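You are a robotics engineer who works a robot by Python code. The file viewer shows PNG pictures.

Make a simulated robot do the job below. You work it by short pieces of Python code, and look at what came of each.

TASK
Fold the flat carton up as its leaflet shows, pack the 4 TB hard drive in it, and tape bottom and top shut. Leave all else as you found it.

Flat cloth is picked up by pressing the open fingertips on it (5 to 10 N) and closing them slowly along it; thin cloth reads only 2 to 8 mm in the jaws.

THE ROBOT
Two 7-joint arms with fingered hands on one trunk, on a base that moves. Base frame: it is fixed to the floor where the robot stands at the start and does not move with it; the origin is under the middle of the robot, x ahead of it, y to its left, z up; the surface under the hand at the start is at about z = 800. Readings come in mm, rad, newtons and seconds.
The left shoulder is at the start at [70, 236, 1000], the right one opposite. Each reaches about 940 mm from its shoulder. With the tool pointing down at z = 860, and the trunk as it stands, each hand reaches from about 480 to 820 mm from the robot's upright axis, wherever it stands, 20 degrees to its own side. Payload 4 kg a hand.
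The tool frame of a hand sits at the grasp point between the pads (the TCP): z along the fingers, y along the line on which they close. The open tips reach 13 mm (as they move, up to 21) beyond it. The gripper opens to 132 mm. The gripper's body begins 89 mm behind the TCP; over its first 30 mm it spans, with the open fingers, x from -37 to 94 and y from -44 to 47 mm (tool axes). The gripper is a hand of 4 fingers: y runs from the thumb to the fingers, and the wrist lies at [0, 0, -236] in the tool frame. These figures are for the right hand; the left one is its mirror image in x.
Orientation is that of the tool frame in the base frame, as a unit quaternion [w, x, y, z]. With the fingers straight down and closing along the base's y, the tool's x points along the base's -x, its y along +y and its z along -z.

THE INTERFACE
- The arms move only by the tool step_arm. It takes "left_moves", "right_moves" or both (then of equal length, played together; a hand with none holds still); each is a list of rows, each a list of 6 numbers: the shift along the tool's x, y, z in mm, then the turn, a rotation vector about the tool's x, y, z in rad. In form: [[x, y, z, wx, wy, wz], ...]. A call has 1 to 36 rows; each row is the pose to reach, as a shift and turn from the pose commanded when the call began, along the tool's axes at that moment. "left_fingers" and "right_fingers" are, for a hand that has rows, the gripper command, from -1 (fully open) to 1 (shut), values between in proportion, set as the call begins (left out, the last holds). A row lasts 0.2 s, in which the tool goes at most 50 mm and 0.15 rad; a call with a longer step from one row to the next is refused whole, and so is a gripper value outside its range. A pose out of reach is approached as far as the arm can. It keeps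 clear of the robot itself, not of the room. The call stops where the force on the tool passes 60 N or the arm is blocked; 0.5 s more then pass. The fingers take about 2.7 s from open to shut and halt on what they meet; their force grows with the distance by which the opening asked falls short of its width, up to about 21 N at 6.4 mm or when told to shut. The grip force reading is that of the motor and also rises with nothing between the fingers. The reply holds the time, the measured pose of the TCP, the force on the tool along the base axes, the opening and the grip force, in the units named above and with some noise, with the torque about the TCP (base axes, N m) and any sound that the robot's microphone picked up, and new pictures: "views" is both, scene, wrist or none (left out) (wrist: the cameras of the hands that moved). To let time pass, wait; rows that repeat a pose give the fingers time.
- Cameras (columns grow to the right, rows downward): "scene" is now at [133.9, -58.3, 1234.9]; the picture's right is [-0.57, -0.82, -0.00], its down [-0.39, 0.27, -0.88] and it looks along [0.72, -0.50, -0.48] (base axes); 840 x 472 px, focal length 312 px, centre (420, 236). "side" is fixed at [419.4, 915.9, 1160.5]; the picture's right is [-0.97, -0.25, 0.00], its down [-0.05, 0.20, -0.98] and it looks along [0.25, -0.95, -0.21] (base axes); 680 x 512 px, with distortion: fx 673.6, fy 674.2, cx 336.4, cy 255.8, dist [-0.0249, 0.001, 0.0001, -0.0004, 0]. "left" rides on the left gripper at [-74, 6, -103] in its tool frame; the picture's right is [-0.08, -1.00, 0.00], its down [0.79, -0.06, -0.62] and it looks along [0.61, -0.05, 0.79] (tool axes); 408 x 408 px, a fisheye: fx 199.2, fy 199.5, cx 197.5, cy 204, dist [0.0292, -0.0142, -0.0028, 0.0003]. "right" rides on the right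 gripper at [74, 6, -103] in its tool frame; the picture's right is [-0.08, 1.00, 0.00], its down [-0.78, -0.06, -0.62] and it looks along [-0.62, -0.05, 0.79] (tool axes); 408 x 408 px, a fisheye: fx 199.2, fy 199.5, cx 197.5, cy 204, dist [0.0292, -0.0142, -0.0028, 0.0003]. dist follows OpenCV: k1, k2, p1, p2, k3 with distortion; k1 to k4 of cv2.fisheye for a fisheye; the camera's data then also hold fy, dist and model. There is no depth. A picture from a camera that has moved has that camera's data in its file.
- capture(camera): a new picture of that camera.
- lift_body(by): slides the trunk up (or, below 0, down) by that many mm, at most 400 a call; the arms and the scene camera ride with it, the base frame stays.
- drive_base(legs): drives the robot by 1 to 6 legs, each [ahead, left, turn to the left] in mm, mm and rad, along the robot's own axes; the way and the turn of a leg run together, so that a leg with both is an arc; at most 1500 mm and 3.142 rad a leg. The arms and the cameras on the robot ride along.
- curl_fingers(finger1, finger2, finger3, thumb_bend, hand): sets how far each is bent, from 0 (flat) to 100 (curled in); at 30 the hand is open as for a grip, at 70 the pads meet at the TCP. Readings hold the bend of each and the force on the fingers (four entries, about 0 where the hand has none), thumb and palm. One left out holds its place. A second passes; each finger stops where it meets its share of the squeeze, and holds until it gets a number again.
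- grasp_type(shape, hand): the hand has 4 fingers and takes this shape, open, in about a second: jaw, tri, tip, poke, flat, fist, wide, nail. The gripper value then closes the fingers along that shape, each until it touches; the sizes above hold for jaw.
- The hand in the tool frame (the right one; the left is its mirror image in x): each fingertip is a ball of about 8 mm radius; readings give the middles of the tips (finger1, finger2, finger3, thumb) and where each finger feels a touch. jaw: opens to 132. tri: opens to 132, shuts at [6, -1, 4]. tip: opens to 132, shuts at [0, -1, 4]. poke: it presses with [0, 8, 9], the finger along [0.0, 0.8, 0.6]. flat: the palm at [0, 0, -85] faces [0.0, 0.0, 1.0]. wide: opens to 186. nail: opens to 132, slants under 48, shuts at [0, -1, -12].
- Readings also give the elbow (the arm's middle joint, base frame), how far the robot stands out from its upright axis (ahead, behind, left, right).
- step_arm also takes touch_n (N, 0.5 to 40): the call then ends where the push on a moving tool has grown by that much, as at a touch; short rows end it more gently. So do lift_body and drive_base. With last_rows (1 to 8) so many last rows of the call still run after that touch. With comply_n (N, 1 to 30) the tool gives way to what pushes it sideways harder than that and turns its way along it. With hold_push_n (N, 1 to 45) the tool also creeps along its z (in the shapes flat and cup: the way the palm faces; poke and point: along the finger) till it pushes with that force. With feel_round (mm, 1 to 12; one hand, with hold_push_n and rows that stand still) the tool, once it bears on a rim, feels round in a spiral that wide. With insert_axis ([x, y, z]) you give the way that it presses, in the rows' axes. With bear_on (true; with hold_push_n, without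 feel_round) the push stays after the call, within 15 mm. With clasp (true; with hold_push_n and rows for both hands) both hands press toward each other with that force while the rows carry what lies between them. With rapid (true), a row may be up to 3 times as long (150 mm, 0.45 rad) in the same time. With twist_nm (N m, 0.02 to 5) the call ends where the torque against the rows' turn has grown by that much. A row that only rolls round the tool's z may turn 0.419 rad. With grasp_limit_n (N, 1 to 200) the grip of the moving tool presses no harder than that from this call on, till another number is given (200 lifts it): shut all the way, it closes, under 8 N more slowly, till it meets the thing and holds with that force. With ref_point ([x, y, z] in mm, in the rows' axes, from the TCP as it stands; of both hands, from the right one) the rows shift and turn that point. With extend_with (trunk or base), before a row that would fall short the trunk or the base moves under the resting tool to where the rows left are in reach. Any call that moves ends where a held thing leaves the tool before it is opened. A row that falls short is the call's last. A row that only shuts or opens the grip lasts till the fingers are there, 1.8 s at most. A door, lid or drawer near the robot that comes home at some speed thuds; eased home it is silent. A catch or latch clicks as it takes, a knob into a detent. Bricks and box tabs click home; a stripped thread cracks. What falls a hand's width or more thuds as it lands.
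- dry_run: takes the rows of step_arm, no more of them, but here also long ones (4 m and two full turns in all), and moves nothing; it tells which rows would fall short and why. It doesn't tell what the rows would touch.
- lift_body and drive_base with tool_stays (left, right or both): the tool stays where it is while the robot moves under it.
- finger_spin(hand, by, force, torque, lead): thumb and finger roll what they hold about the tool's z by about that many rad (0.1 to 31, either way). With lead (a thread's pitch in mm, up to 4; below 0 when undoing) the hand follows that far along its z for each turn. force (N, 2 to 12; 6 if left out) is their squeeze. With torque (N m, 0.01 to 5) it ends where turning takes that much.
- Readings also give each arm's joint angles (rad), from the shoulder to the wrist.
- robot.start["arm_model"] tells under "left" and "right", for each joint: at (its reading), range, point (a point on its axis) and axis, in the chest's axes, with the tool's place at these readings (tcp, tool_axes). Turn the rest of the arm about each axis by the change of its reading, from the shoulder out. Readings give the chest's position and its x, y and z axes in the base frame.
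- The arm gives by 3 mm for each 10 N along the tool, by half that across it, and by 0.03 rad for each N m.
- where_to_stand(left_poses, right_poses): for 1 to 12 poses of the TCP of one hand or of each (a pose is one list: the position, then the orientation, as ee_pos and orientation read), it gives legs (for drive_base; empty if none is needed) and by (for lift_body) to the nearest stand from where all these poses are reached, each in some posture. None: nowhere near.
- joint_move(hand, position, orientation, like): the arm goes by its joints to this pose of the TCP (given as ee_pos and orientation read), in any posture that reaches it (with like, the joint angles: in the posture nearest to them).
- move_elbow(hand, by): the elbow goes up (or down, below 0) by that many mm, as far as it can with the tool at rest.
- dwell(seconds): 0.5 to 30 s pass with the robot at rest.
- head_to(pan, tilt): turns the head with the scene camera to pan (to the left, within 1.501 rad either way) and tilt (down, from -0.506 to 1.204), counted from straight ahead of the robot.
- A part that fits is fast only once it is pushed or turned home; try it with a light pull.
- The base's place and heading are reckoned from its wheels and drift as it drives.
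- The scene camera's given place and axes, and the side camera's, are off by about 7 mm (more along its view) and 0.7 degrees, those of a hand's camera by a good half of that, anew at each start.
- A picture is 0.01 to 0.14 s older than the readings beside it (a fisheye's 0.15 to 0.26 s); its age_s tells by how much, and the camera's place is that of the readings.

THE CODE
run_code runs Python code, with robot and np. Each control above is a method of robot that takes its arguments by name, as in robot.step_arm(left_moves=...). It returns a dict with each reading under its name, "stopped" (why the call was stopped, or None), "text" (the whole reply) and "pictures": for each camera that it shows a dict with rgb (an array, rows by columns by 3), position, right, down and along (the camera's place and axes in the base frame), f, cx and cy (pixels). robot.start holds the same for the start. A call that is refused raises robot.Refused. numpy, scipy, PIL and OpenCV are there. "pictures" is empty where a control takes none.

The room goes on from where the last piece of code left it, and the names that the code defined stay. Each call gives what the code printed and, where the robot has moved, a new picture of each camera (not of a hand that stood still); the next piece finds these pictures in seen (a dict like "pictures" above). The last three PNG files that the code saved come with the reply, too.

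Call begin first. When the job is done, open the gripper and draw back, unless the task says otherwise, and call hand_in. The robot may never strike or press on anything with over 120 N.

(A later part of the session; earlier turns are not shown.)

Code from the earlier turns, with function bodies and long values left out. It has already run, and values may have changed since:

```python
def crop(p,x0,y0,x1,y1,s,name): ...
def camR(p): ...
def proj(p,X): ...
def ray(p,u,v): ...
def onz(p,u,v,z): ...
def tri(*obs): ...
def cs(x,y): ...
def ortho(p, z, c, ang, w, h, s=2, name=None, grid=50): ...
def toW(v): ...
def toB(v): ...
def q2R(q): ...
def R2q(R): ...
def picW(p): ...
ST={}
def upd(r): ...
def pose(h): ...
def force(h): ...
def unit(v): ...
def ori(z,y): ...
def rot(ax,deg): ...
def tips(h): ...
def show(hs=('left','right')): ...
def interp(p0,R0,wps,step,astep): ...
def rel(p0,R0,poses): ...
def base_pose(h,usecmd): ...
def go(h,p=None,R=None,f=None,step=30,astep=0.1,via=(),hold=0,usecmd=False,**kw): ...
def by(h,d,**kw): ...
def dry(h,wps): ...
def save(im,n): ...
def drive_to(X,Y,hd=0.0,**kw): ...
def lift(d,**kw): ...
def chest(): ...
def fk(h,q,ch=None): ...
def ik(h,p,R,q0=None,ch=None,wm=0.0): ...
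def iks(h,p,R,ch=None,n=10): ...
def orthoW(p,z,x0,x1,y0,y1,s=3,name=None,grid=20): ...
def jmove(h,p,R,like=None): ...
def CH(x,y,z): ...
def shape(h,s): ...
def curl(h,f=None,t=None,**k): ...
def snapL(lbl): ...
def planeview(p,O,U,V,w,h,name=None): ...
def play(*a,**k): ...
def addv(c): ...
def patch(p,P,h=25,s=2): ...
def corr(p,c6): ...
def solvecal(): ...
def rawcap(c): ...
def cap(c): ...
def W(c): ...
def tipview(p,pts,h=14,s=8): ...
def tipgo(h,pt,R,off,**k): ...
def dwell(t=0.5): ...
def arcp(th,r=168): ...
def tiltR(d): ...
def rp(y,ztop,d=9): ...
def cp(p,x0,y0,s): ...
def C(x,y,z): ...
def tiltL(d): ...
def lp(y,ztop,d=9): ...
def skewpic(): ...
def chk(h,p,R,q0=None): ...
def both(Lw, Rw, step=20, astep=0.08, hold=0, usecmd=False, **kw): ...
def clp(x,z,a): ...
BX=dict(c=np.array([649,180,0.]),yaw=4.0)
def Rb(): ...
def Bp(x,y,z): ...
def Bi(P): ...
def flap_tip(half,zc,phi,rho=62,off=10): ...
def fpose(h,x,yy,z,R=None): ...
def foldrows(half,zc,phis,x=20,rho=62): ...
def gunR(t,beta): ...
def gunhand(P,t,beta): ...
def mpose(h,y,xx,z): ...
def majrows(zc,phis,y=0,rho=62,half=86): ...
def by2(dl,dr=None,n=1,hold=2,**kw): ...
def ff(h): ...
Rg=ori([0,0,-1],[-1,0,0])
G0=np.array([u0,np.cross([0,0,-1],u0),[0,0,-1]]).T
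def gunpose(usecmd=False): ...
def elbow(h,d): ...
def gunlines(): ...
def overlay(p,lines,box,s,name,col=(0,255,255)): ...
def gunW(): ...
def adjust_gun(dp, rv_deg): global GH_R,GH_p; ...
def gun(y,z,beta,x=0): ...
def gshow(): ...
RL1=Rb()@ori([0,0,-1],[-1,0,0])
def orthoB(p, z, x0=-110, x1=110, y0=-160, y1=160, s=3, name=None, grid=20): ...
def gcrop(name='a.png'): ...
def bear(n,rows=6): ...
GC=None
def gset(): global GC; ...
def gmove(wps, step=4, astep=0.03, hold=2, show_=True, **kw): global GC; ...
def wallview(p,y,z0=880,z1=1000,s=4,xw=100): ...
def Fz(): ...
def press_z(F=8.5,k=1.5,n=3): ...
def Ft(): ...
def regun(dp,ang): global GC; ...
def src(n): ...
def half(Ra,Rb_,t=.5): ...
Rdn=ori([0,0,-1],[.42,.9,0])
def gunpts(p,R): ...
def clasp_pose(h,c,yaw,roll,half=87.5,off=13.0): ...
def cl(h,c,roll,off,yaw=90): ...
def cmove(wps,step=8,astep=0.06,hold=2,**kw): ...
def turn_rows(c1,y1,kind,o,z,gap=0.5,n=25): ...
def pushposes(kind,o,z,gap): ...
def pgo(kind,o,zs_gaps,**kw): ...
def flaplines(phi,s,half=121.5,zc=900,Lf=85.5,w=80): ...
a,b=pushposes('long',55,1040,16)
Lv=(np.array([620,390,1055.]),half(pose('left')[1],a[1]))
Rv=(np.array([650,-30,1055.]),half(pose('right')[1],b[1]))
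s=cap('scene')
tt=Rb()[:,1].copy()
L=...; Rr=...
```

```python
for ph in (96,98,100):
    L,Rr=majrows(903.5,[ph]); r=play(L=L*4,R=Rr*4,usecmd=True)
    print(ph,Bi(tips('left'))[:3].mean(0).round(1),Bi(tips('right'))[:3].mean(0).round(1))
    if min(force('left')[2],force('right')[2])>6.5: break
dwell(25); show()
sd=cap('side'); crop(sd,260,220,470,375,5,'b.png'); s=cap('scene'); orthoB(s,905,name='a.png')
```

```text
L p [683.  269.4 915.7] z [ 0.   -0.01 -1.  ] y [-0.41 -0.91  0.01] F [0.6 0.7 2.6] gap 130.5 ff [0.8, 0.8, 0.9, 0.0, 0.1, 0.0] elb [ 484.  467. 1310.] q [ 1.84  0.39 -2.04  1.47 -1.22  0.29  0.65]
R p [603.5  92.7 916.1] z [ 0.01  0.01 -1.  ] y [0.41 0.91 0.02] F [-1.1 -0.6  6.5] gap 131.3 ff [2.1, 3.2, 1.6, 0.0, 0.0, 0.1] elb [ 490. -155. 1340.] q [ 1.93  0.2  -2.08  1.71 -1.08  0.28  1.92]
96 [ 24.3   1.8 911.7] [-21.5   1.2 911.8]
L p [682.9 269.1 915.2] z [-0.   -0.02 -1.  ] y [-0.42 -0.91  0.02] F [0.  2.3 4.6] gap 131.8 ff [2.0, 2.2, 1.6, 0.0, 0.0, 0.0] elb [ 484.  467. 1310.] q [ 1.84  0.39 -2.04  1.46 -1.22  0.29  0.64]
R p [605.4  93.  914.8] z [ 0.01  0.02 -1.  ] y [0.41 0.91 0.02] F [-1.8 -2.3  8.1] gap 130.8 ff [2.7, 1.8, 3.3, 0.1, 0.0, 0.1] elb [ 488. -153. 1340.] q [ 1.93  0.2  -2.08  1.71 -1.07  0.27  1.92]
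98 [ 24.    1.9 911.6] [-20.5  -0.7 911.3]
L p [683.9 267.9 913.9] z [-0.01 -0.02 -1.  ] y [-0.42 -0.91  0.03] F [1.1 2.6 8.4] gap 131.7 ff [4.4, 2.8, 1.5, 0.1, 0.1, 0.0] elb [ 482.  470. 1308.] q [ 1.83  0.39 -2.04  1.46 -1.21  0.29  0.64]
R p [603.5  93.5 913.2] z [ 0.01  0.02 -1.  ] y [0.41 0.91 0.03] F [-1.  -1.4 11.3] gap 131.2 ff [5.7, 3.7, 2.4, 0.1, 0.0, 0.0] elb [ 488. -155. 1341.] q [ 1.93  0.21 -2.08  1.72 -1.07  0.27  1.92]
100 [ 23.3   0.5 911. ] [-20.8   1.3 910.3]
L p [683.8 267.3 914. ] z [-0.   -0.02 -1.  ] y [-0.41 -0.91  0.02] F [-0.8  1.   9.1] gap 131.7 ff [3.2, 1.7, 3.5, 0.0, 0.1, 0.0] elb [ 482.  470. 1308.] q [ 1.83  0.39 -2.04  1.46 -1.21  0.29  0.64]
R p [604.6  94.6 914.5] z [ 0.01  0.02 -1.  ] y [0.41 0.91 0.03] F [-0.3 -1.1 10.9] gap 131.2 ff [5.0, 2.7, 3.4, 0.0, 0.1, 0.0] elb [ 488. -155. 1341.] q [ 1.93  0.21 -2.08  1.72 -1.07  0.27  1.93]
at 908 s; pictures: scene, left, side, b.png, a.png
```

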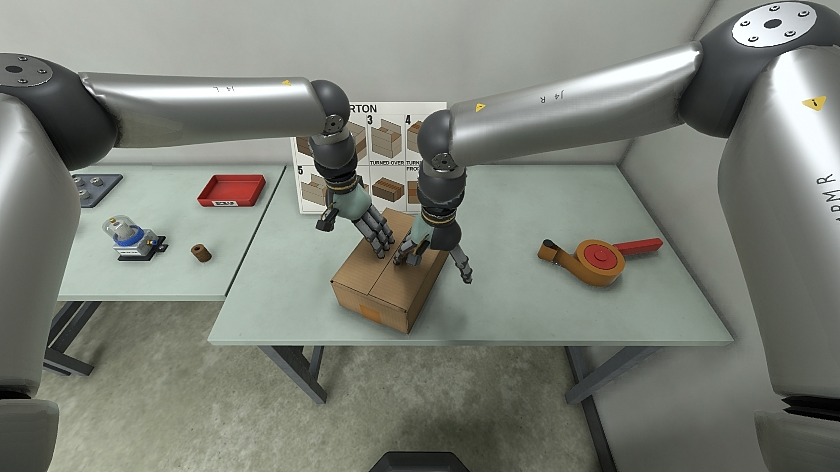

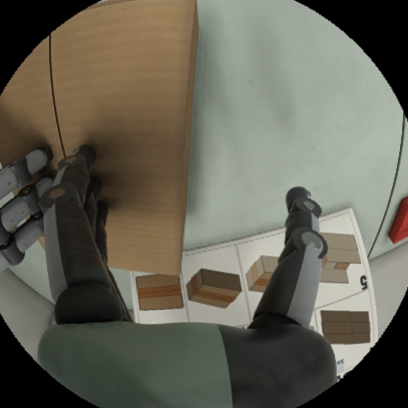

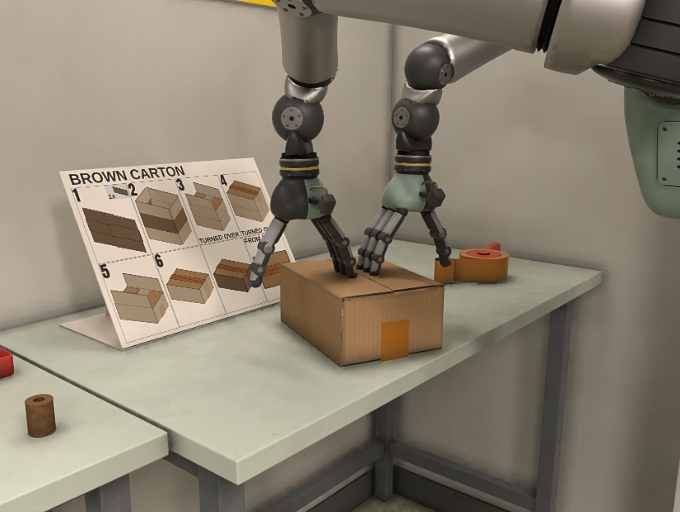

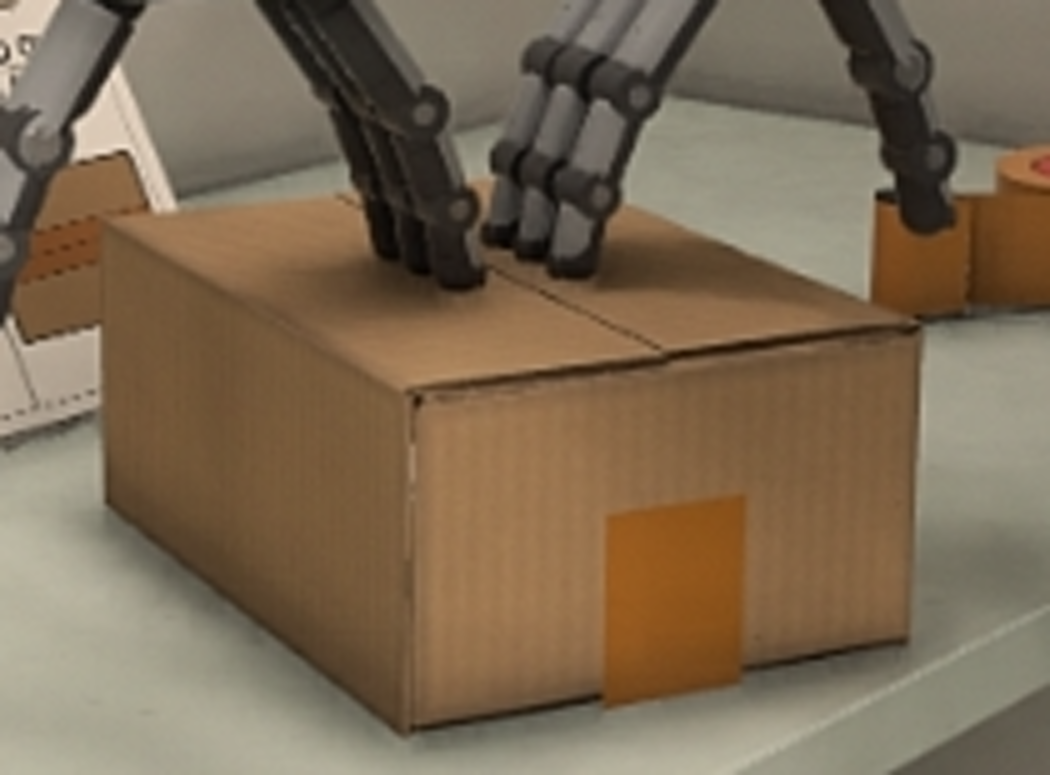

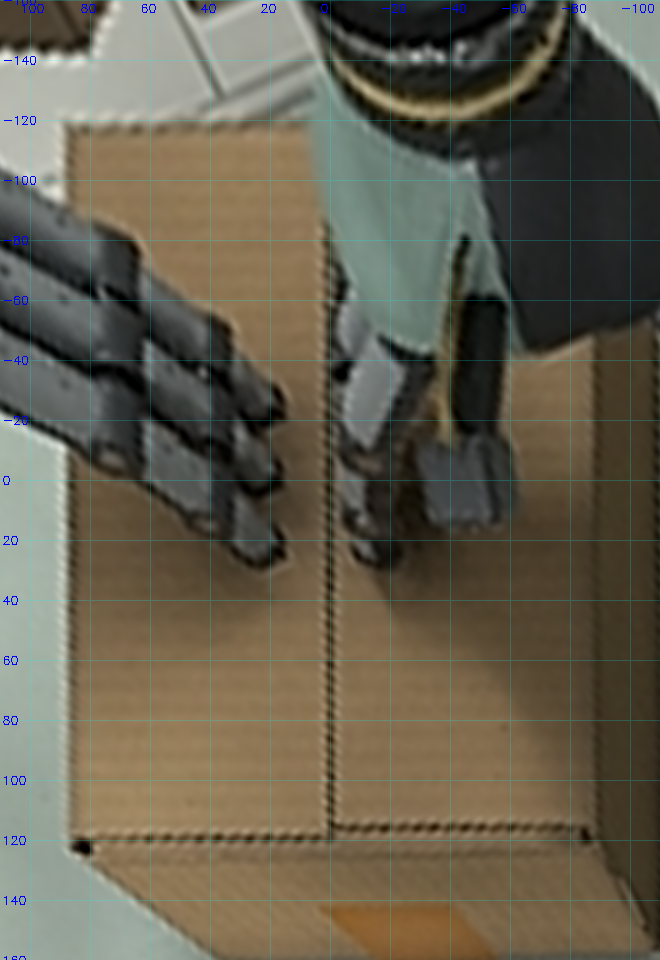

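```python
L,Rr=majrows(903.5,list(range(96,48,-4)))
r=play(L=L,R=Rr,usecmd=True,quiet=True)
r=both([mpose('left',0,70,1000)],[mpose('right',0,70,1000)],step=15,quiet=True)
r=both([(np.array([620,450,1050.]),RL1)],[(np.array([650,-120,1000.]),ori([0,0,-1],[-0.5,0.86,0]))],step=25,fl=-0.06,quiet=True)
r=go('right',[672,-303,930],Rg,via=[([660,-250,990],Rg)],step=25,hold=2)
p=cap('right'); orthoW(p,858,580,780,-480,-160,s=3,name='a.png')
sd=cap('side'); crop(sd,260,200,520,375,4,'b.png')
```

```text
R p [ 671.6 -302.3  931. ] z [ 0. -0. -1.] y [-1.  0. -0.] F [ 0.4 -0.4 -0.5] gap 131.5 ff [0.1, 0.1, 0.1, 0.1, 0.0, 0.0] elb [ 392. -355. 1322.] q [ 2.    0.85 -2.29  1.41 -1.23  0.33 -1.06]
at 919 s; pictures: scene, right, left, side, a.png, b.png
```

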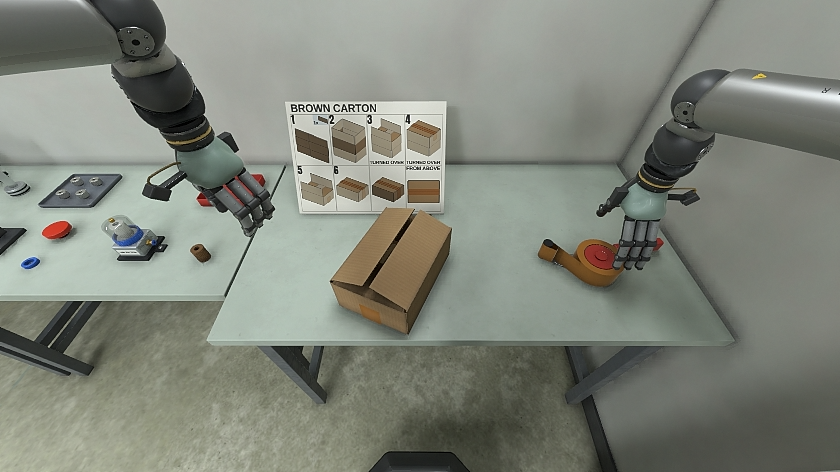

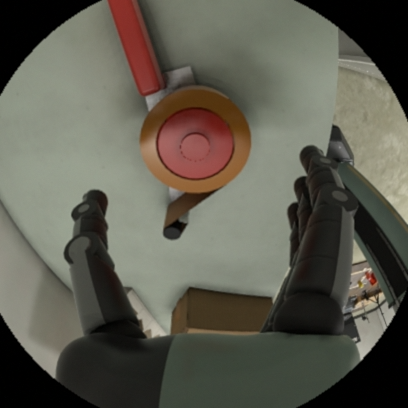

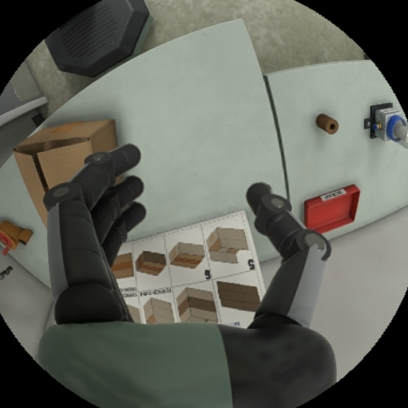

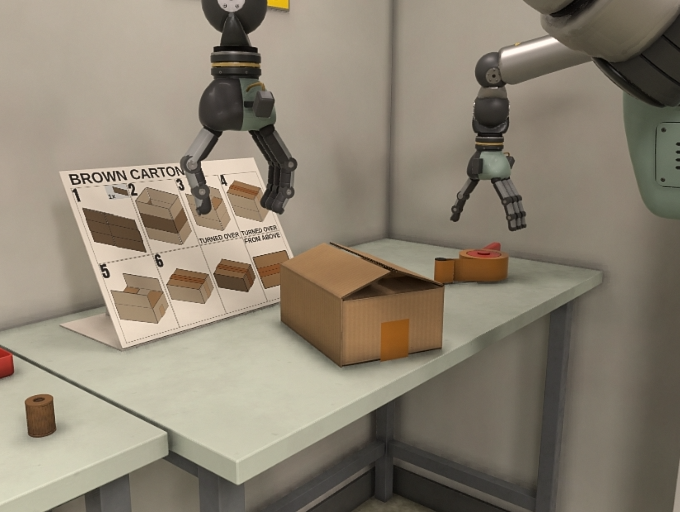

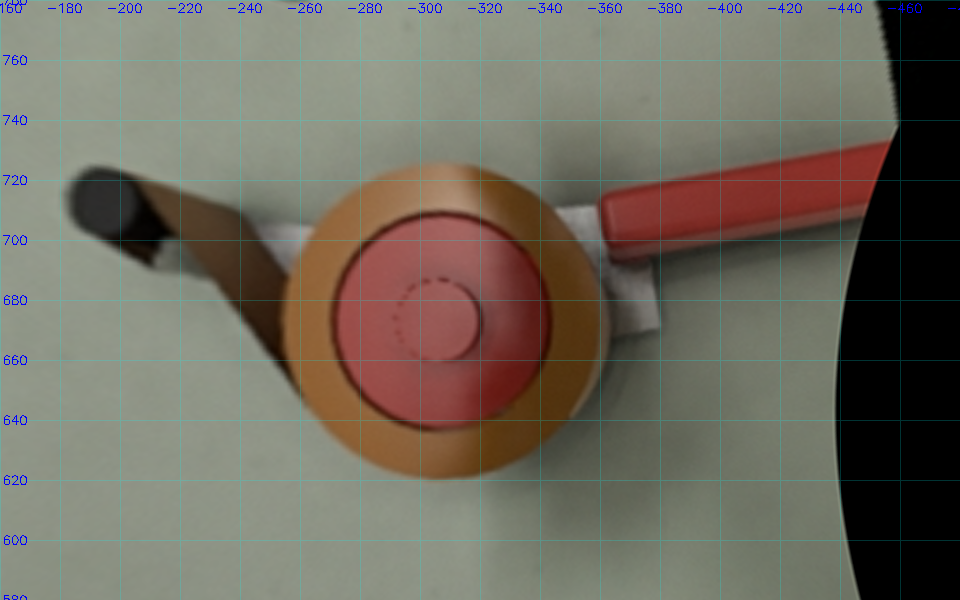

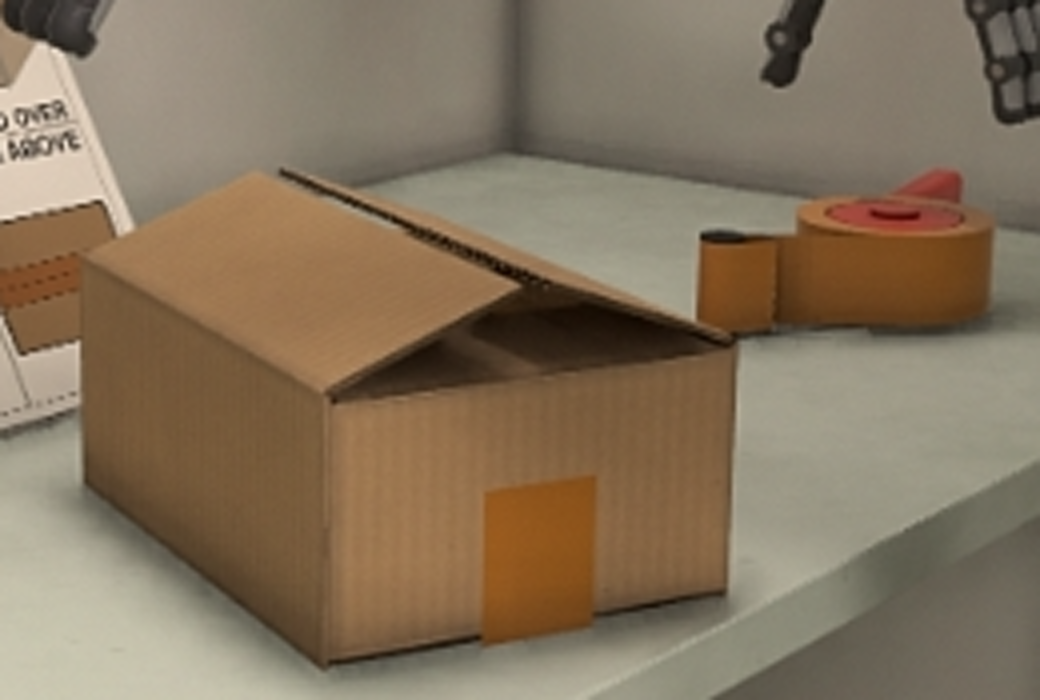

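```python
GP=np.array([673.,-307,840])
r=go('right',GP+[0,0,30],Rg,step=15,quiet=True)
r=go('right',GP,Rg,step=4,touch_n=5,hold=2)
r=go('right',GP,Rg,f=1,hold=9,usecmd=True)
p,R=pose('right'); GRIP2=(p,R)
GH_R=G0.T@R; GH_p=G0.T@(p-np.array([713,-194,834.]))
print(GH_p,GH_R.round(3))
pc=cap('right'); orthoW(pc,858,580,780,-480,-160,s=3,name='a.png')
r=go('right',p+[0,0,40],R,step=5,hold=2)
pc=cap('right'); overlay(pc,gunW(),(60,0,340,340),3,'b.png');
```

```text
R p [ 674.2 -307.2  840.6] z [-0. -0. -1.] y [-1. -0.  0.] F [ 0.   0.2 -0.2] gap 131.5 ff [0.1, 0.1, 0.0, 0.0, 0.1, 0.0] elb [ 406. -352. 1261.] q [ 1.75  0.85 -2.18  1.3  -1.15  0.23 -1.1 ]
R p [ 674.2 -307.4  840.5] z [-0. -0. -1.] y [-1. -0.  0.] F [1.5 0.8 0.2] gap 97.2 ff [6.6, 7.3, 7.8, 0.1, 22.7, 0.1] elb [ 406. -352. 1261.] q [ 1.75  0.85 -2.18  1.3  -1.15  0.23 -1.1 ]
[105.47  56.98  -6.5 ] [[ 0.99 -0.16  0.  ]
 [ 0.16  0.99  0.  ]
 [-0.   -0.    1.  ]]
R p [ 673.3 -308.2  879.3] z [-0.  0. -1.] y [-1. -0.  0.] F [-0.3  0.5 -4.8] gap 97.1 ff [6.8, 7.5, 7.9, 0.1, 21.7, 0.0] elb [ 398. -359. 1281.] q [ 1.83  0.87 -2.16  1.34 -1.23  0.25 -1.11]
at 929 s; pictures: scene, right, side, a.png, b.png
```

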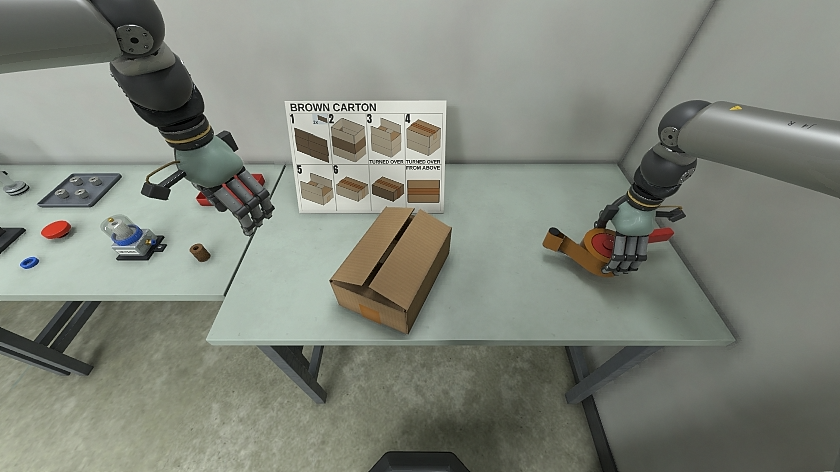

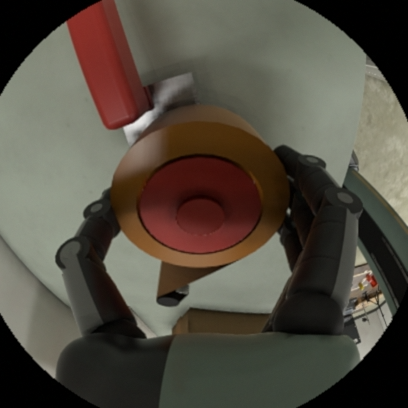

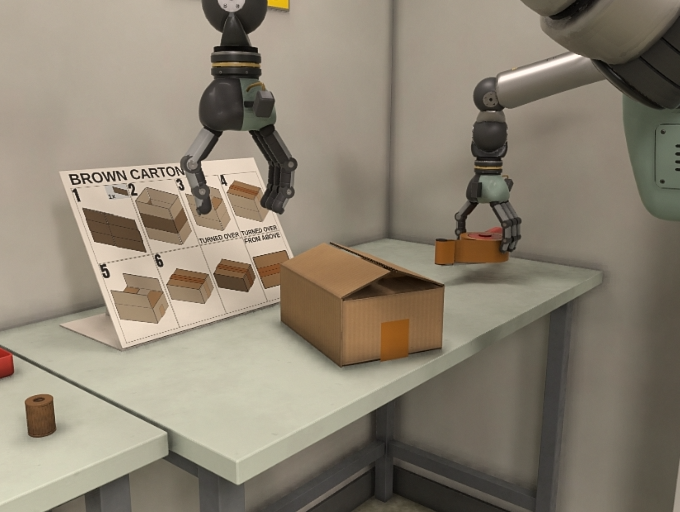

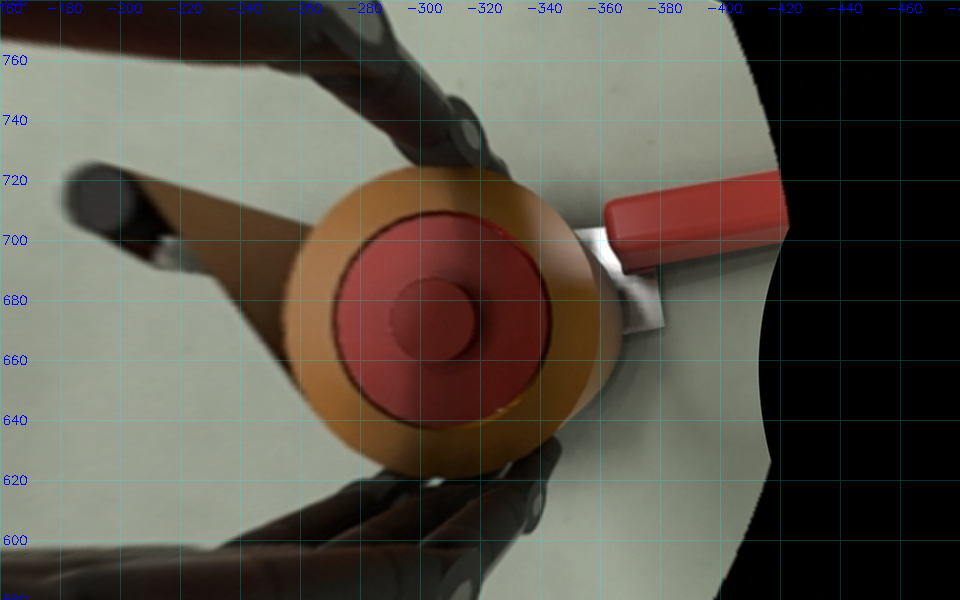

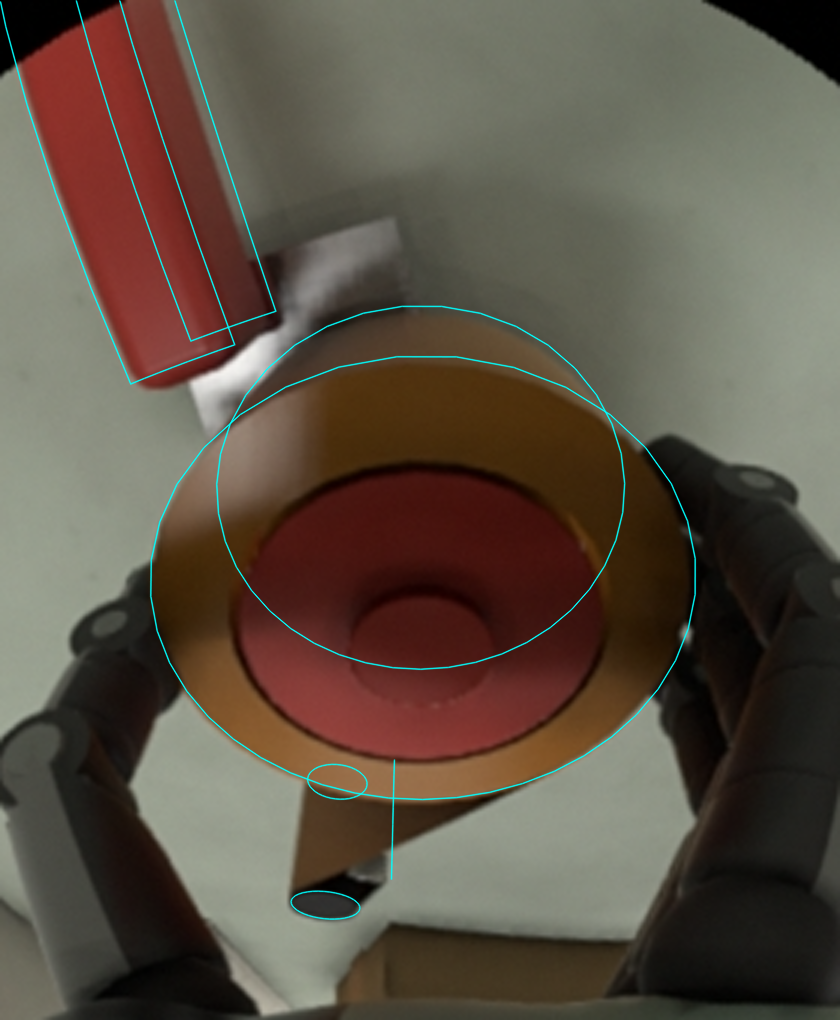

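```python
R80=gunR(tt,80)@GH_R
wps=[(np.array([640,-220,1000.]),Rg),(np.array([620,-60,1070.]),Rdn),(np.array([650,80,1100.]),half(R80,Rdn)),(np.array([660,160,1110.]),R80),gun(-20,1010,0)]
p0,R0=pose('right')
for w in wps:
    X=np.vstack([gunpts(p,R) for p,R in interp(p0,R0,[w],30,0.15)]); print('gun X',X[:,0].min().round(),X[:,0].max().round(),'Y',X[:,1].min().round(),X[:,1].max().round(),'zmin',X[:,2].min().round()); p0,R0=w
dry('right',wps)
for w in wps:
    r=go('right',w[0],w[1],step=25,astep=0.08,quiet=True); show(('right',))
    if r['stopped']: break
```

```text
gun X 585.0 733.0 Y -473.0 -95.0 zmin 867.0
gun X 433.0 759.0 Y -393.0 -6.0 zmin 973.0
gun X 438.0 749.0 Y -135.0 155.0 zmin 1023.0
gun X 469.0 769.0 Y -0.0 258.0 zmin 1018.0
gun X 492.0 773.0 Y 101.0 256.0 zmin 982.0
every row is in reach
right fingertips at the last pose, as now bent (base frame): [[745.0, -211.0, 1129.0], [746.0, -212.0, 1106.0], [741.0, -206.0, 1084.0], [669.0, -123.0, 1124.0]]
R p [ 638.4 -218.3 1000.6] z [ 0. -0. -1.] y [-1.  0. -0.] F [ 0.1  0.6 -4.2] gap 97.0 ff [6.6, 7.3, 7.9, 0.1, 21.2, 0.0] elb [ 379. -351. 1353.] q [ 2.15  0.84 -2.2   1.68 -1.35  0.35 -0.81]
R p [ 619.3  -59.2 1070.1] z [ 0. -0. -1.] y [ 0.43  0.9  -0.  ] F [ 0.1 -0.  -3.8] gap 96.6 ff [6.5, 7.0, 7.9, 0.1, 20.7, 0.1] elb [ 405. -263. 1430.] q [ 2.3   0.53 -2.15  1.79 -1.26  0.55  1.61]
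R p [ 651.2   79.1 1100.1] z [ 0.23  0.67 -0.7 ] y [0.45 0.57 0.69] F [ 1.  -0.2 -3.7] gap 95.7 ff [6.5, 6.5, 7.6, 0.0, 22.3, 0.0] elb [ 389. -353. 1334.] q [ 2.02  0.86 -1.89  1.98 -0.65  0.3   1.9 ]
R p [ 660.2  160.7 1108.1] z [0.42 0.91 0.  ] y [ 0.3  -0.14  0.94] F [-0.1 -0.  -4.7] gap 95.8 ff [6.5, 5.9, 7.4, 0.0, 23.1, 0.1] elb [ 397. -364. 1191.] q [ 1.41  0.9  -1.81  2.04  0.28  0.02  1.66]
R p [ 711.7  139.9 1115.5] z [0.42 0.91 0.  ] y [ 0.9  -0.41 -0.16] F [ 0.2 -0.1 -5.3] gap 95.9 ff [6.6, 6.9, 8.0, 0.1, 20.2, 0.0] elb [ 387. -358. 1142.] q [ 1.16  0.88 -1.38  1.89  0.    0.15  3.01]
at 945 s; pictures: scene, right, side
```

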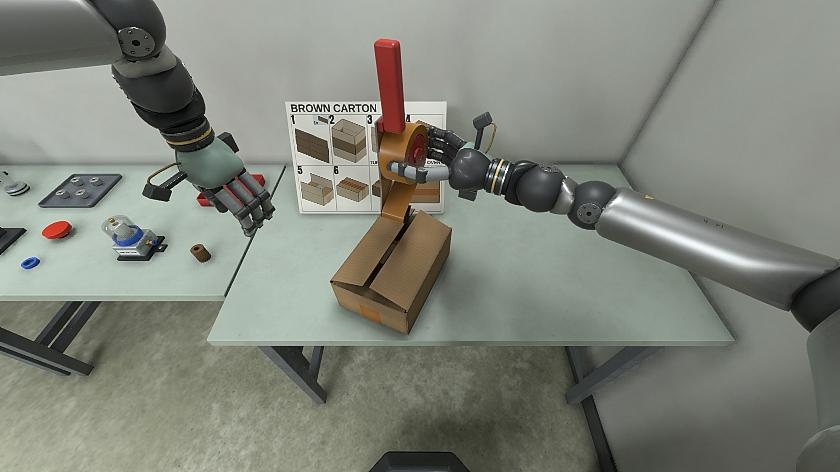

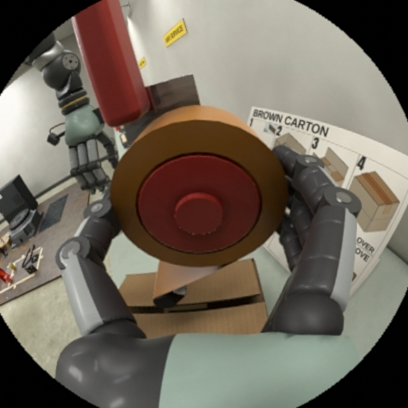

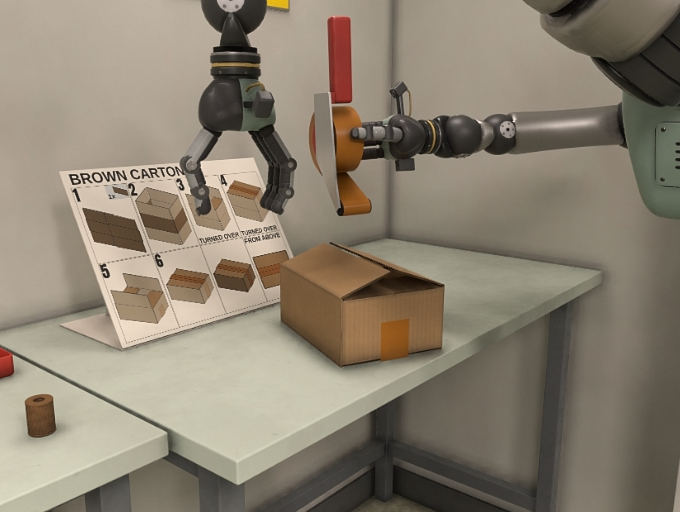

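```python
elbow('right',-130)
lift(1194-toW(ST['chest position'])[2])
gset(); print(GC)
gmove([dict(x=0,y=-155,z=985,beta=0)],step=12)
show()
pc=cap('right'); overlay(pc,gunW(),(60,0,340,340),3,'a.png')
sd=cap('side'); overlay(sd,gunW(),(240,30,460,300),4,'b.png');
```

```text
R p [ 710.1  142.2 1115.7] z [ 0.41  0.91 -0.  ] y [ 0.9  -0.41 -0.16] F [ 0.8  0.2 -4.3] gap 95.9 ff [6.2, 6.7, 7.6, 0.0, 19.7, 0.1] elb [ 360. -290. 1009.] q [ 0.63  0.59 -0.53  1.87 -0.64  0.07  2.7 ]
chest [  95.05  125.37 1197.1 ] None
{'x': np.float64(-0.9113238160526991), 'y': np.float64(-19.839284447290538), 'z': np.float64(968.401953204436), 'beta': np.float64(0.10509051071109225)}
roller [   1.1 -154.5  986.1] beta -0.1 F(n,t,z) [0.5 0.5 0.6] T [-0.03  0.09  0.  ] gap 95.9 | left F [-0.8  0.9 -0.7] [0.0, 0.0, 0.0, 0.0, 0.1] q7 2.569
L p [ 618.6  449.3 1007.6] z [ 0.  0. -1.] y [-0.43 -0.9  -0.  ] F [-1.2 -0.3 -0.7] gap 69.9 ff [0.0, 0.0, 0.0, 0.0, 0.1, 0.1] elb [ 363.  594. 1355.] q [ 2.32  0.8  -2.27  1.77 -1.36  0.45  0.39]
R p [ 834.1   87.2 1091.5] z [ 0.42  0.91 -0.  ] y [ 0.9  -0.41 -0.16] F [-0.3  0.6 -3.3] gap 95.9 ff [6.3, 6.5, 7.8, 0.1, 19.6, 0.1] elb [ 424. -267. 1029.] q [ 0.93  0.51 -0.57  1.33 -0.78  0.34  2.57]
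at 951 s; pictures: scene, right, left, side, a.png, b.png
```

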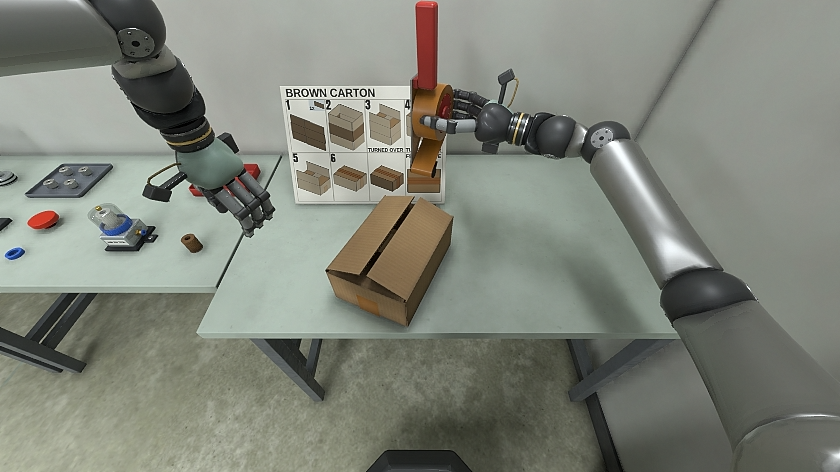

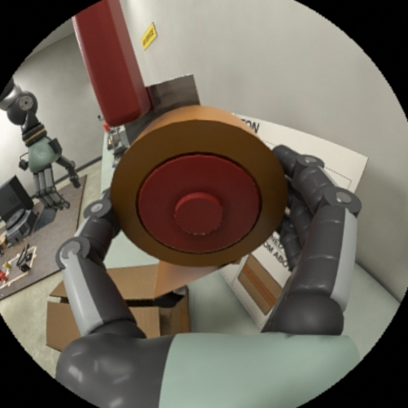

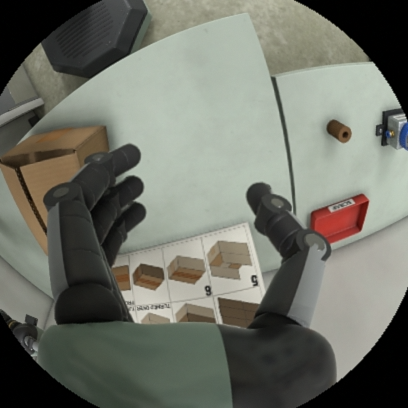

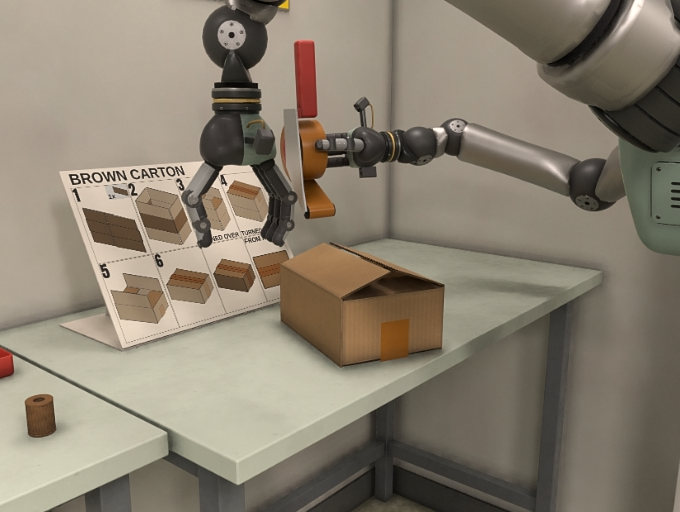

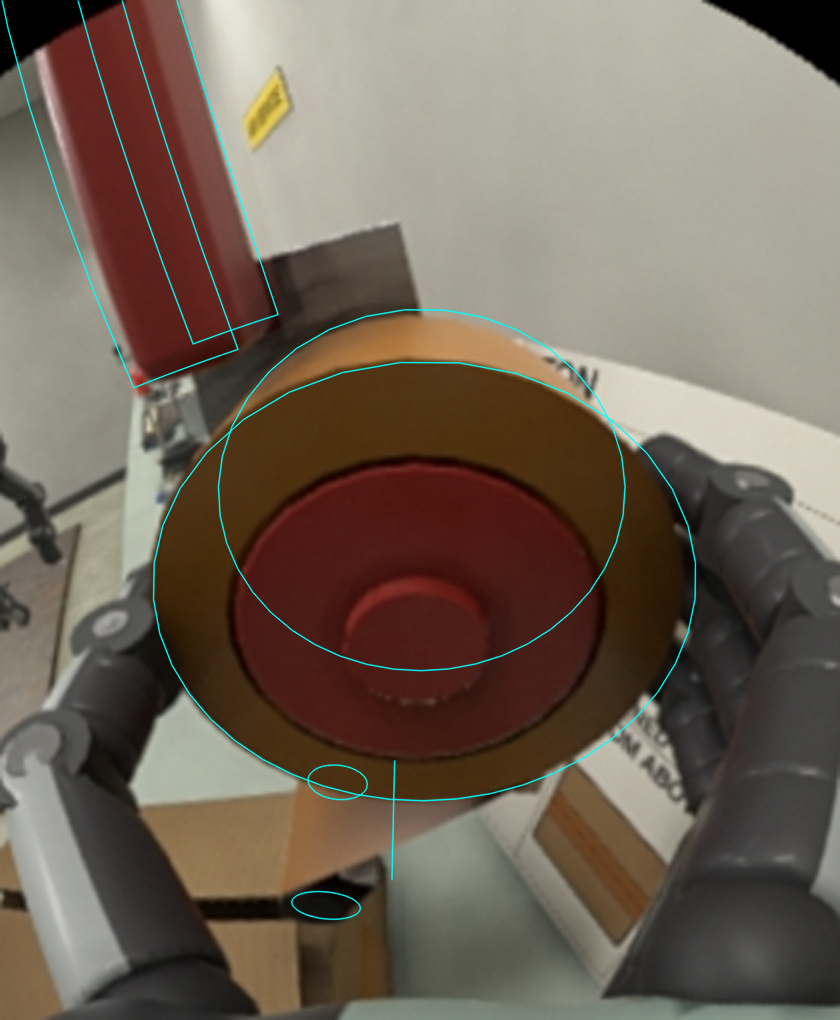

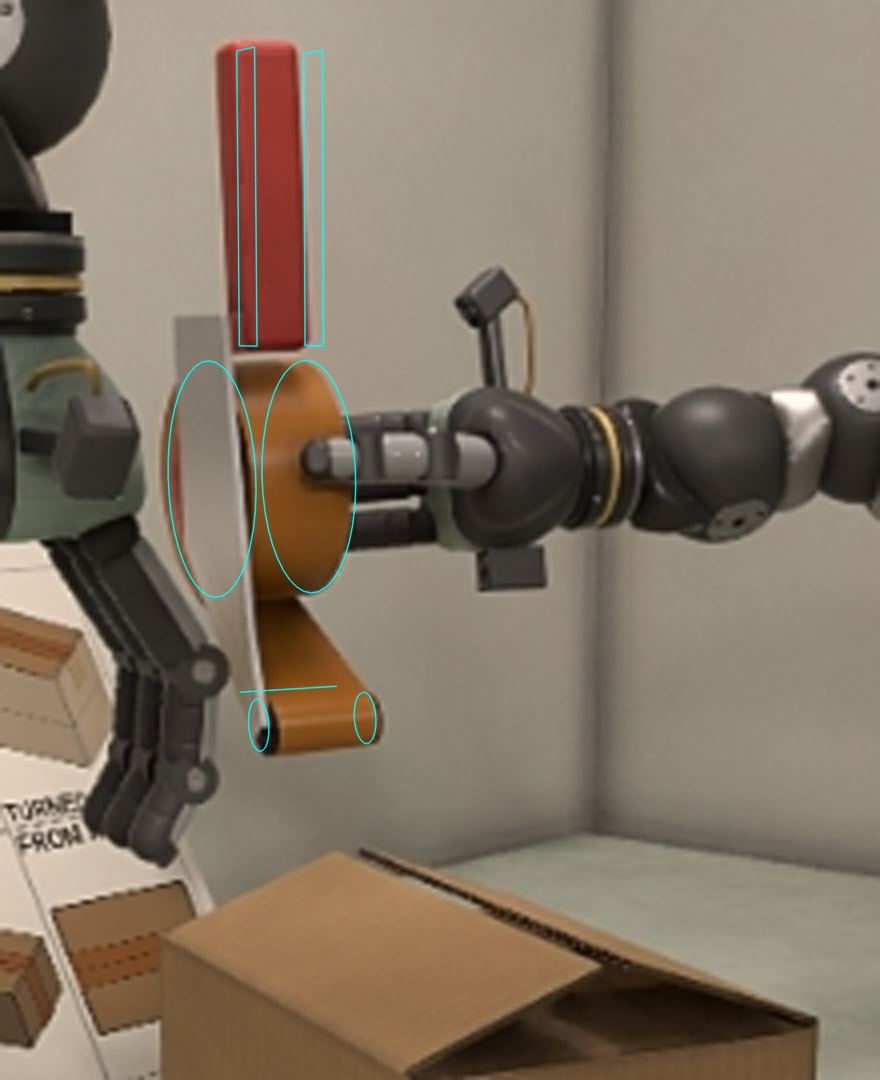

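```python
adjust_gun([1.0,-3.0,-3.2],[0,-2.0,1.6])
gset(); print(GC)
gmove([dict(x=0,y=-160,z=985,beta=0)],step=4)
pc=cap('right'); overlay(pc,gunW(),(60,0,340,340),3,'a.png')
sd=cap('side'); overlay(sd,gunW(),(240,30,460,300),4,'b.png')
RL1=Rb()@ori([0,0,-1],[-1,0,0])
r=go('left',Bp(0,20,1000),RL1,step=20)
```

```text
{'x': np.float64(-2.1013412530037936), 'y': np.float64(-151.4816429167426), 'z': np.float64(987.0724879016631), 'beta': np.float64(-1.6486154777553015)}
roller [  -0.9 -160.7  983.9] beta -0.2 F(n,t,z) [0.4 0.5 0.1] T [-0.01  0.05  0.03] gap 95.9 | left F [-0.1 -0.1 -0.5] [0.0, 0.0, 0.1, 0.1, 0.0] q7 2.534
L p [ 627.2  188.9 1000.5] z [-0. -0. -1.] y [-0.41 -0.91  0.  ] F [-0.  -0.1  0.9] gap 69.9 ff [0.0, 0.0, 0.1, 0.1, 0.0, 0.0] elb [ 453.  424. 1372.] q [ 2.16  0.26 -2.03  1.67 -1.22  0.53  0.94]
at 956 s; pictures: scene, right, left, side, a.png, b.png
```

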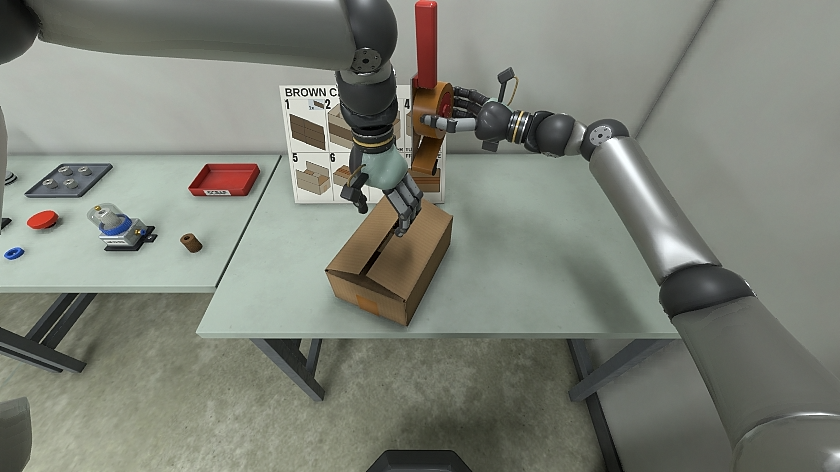

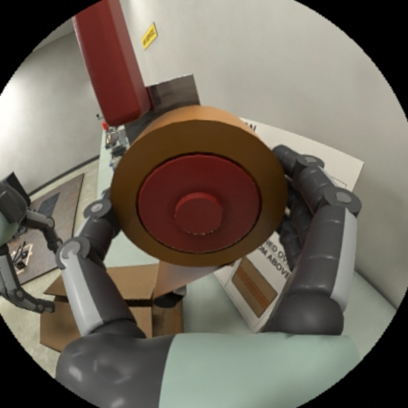

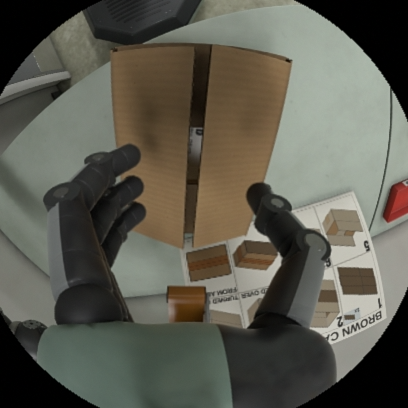

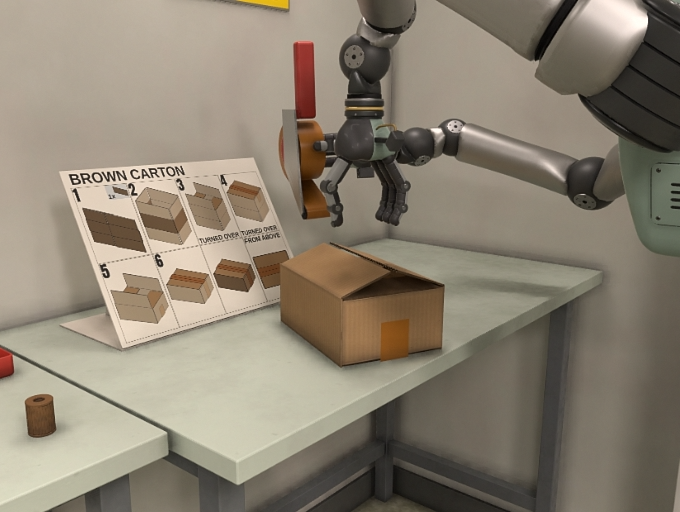

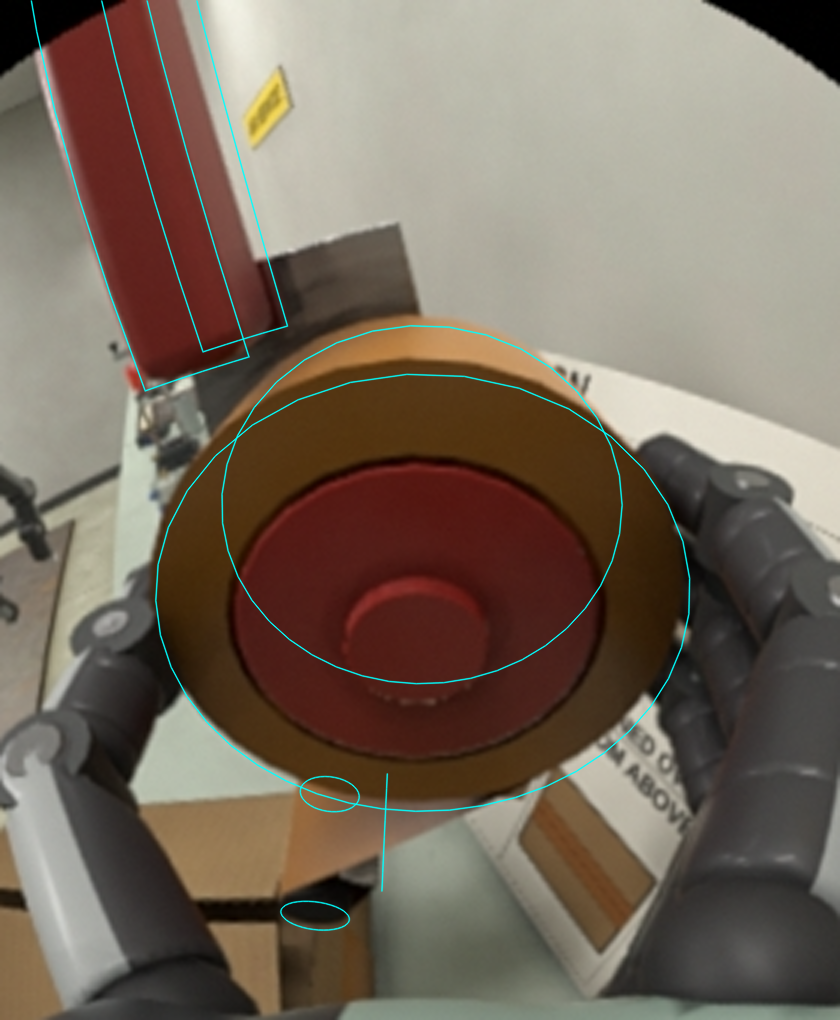

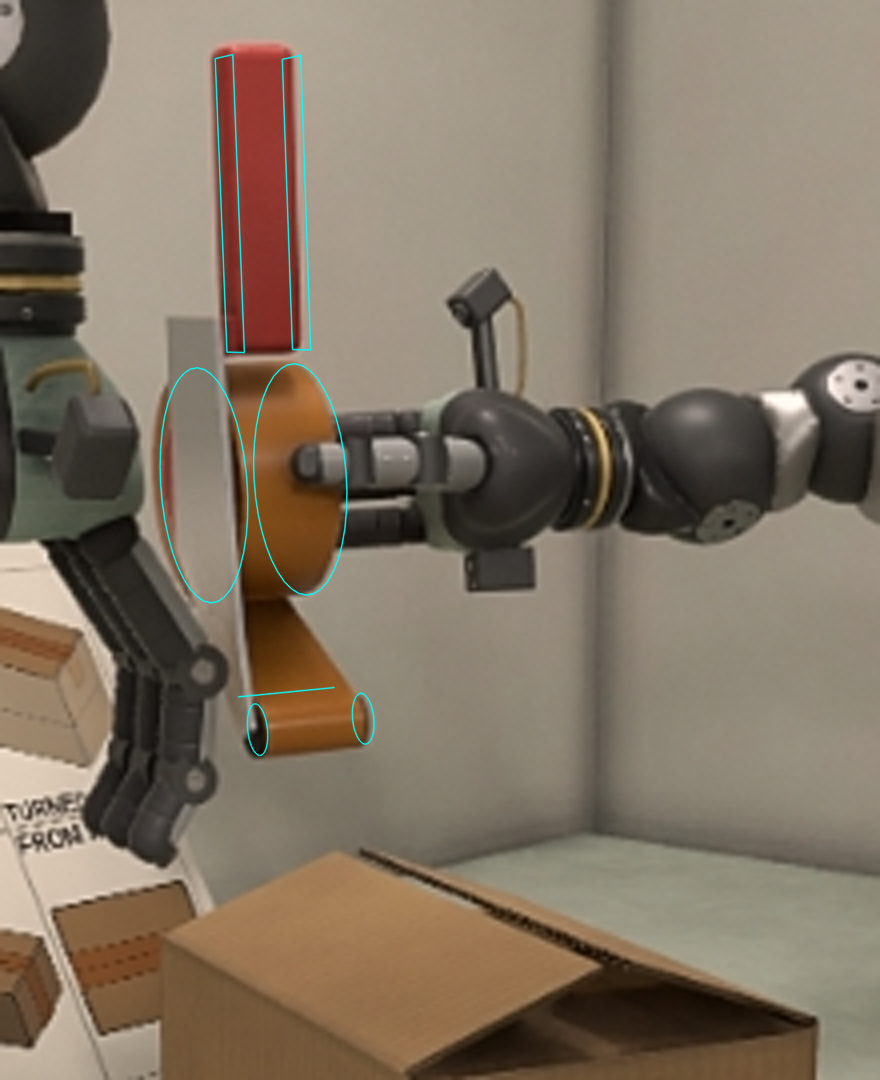

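```python
adjust_gun([2.0,0,0],[0,0,0])
r=go('right',*gun(-160,985,0),hold=3); gset(); print(GC); P,G_=gunpose(); print((Rb().T@G_).round(3))
r=go('left',Bp(0,-30,950),RL1,step=12,quiet=True)
r=go('left',Bp(0,-30,917),RL1,step=4,hold=2)
bear(18); show(('left',))
pc=cap('right'); overlay(pc,gunW(),(60,0,340,340),3,'a.png')
sd=cap('side'); overlay(sd,gunW(),(240,30,460,300),4,'b.png');
```

```text
R p [ 838.7   83.6 1088.9] z [0.42 0.91 0.03] y [ 0.9  -0.41 -0.14] F [-0.3  0.1 -4. ] gap 95.9 ff [6.2, 6.4, 7.8, 0.1, 19.6, 0.0] elb [ 427. -261. 1025.] q [ 0.92  0.5  -0.57  1.3  -0.76  0.37  2.52]
{'x': np.float64(-0.029204443314598684), 'y': np.float64(-160.13158166581275), 'z': np.float64(984.9510912664632), 'beta': np.float64(-0.0186809161219292)}
[[ 0.01 -0.    1.  ]
 [-0.   -1.   -0.  ]
 [ 1.   -0.   -0.01]]
L p [670.8 165.  919.9] z [ 0.  0. -1.] y [-0.41 -0.91 -0.  ] F [-1.3  1.3  8.6] gap 68.8 ff [1.5, 1.4, 1.3, 0.0, 4.4, 0.0] elb [ 485.  382. 1321.] q [ 1.99  0.13 -2.13  1.45 -1.12  0.46  0.88]
[]
[[-44.5, -6.6, 913.8], [-43.2, -29.9, 914.0], [-44.3, -53.3, 914.7], [42.3, -30.2, 915.6]]
L p [670.6 165.9 919.2] z [ 0. -0. -1.] y [-0.41 -0.91  0.  ] F [-2.4  1.2 17.8] gap 69.8 ff [4.7, 7.3, 0.0, 0.0, 5.8, 0.1] elb [ 487.  380. 1319.] q [ 1.98  0.13 -2.13  1.44 -1.12  0.47  0.87]
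at 964 s; pictures: scene, right, left, side, a.png, b.png
```

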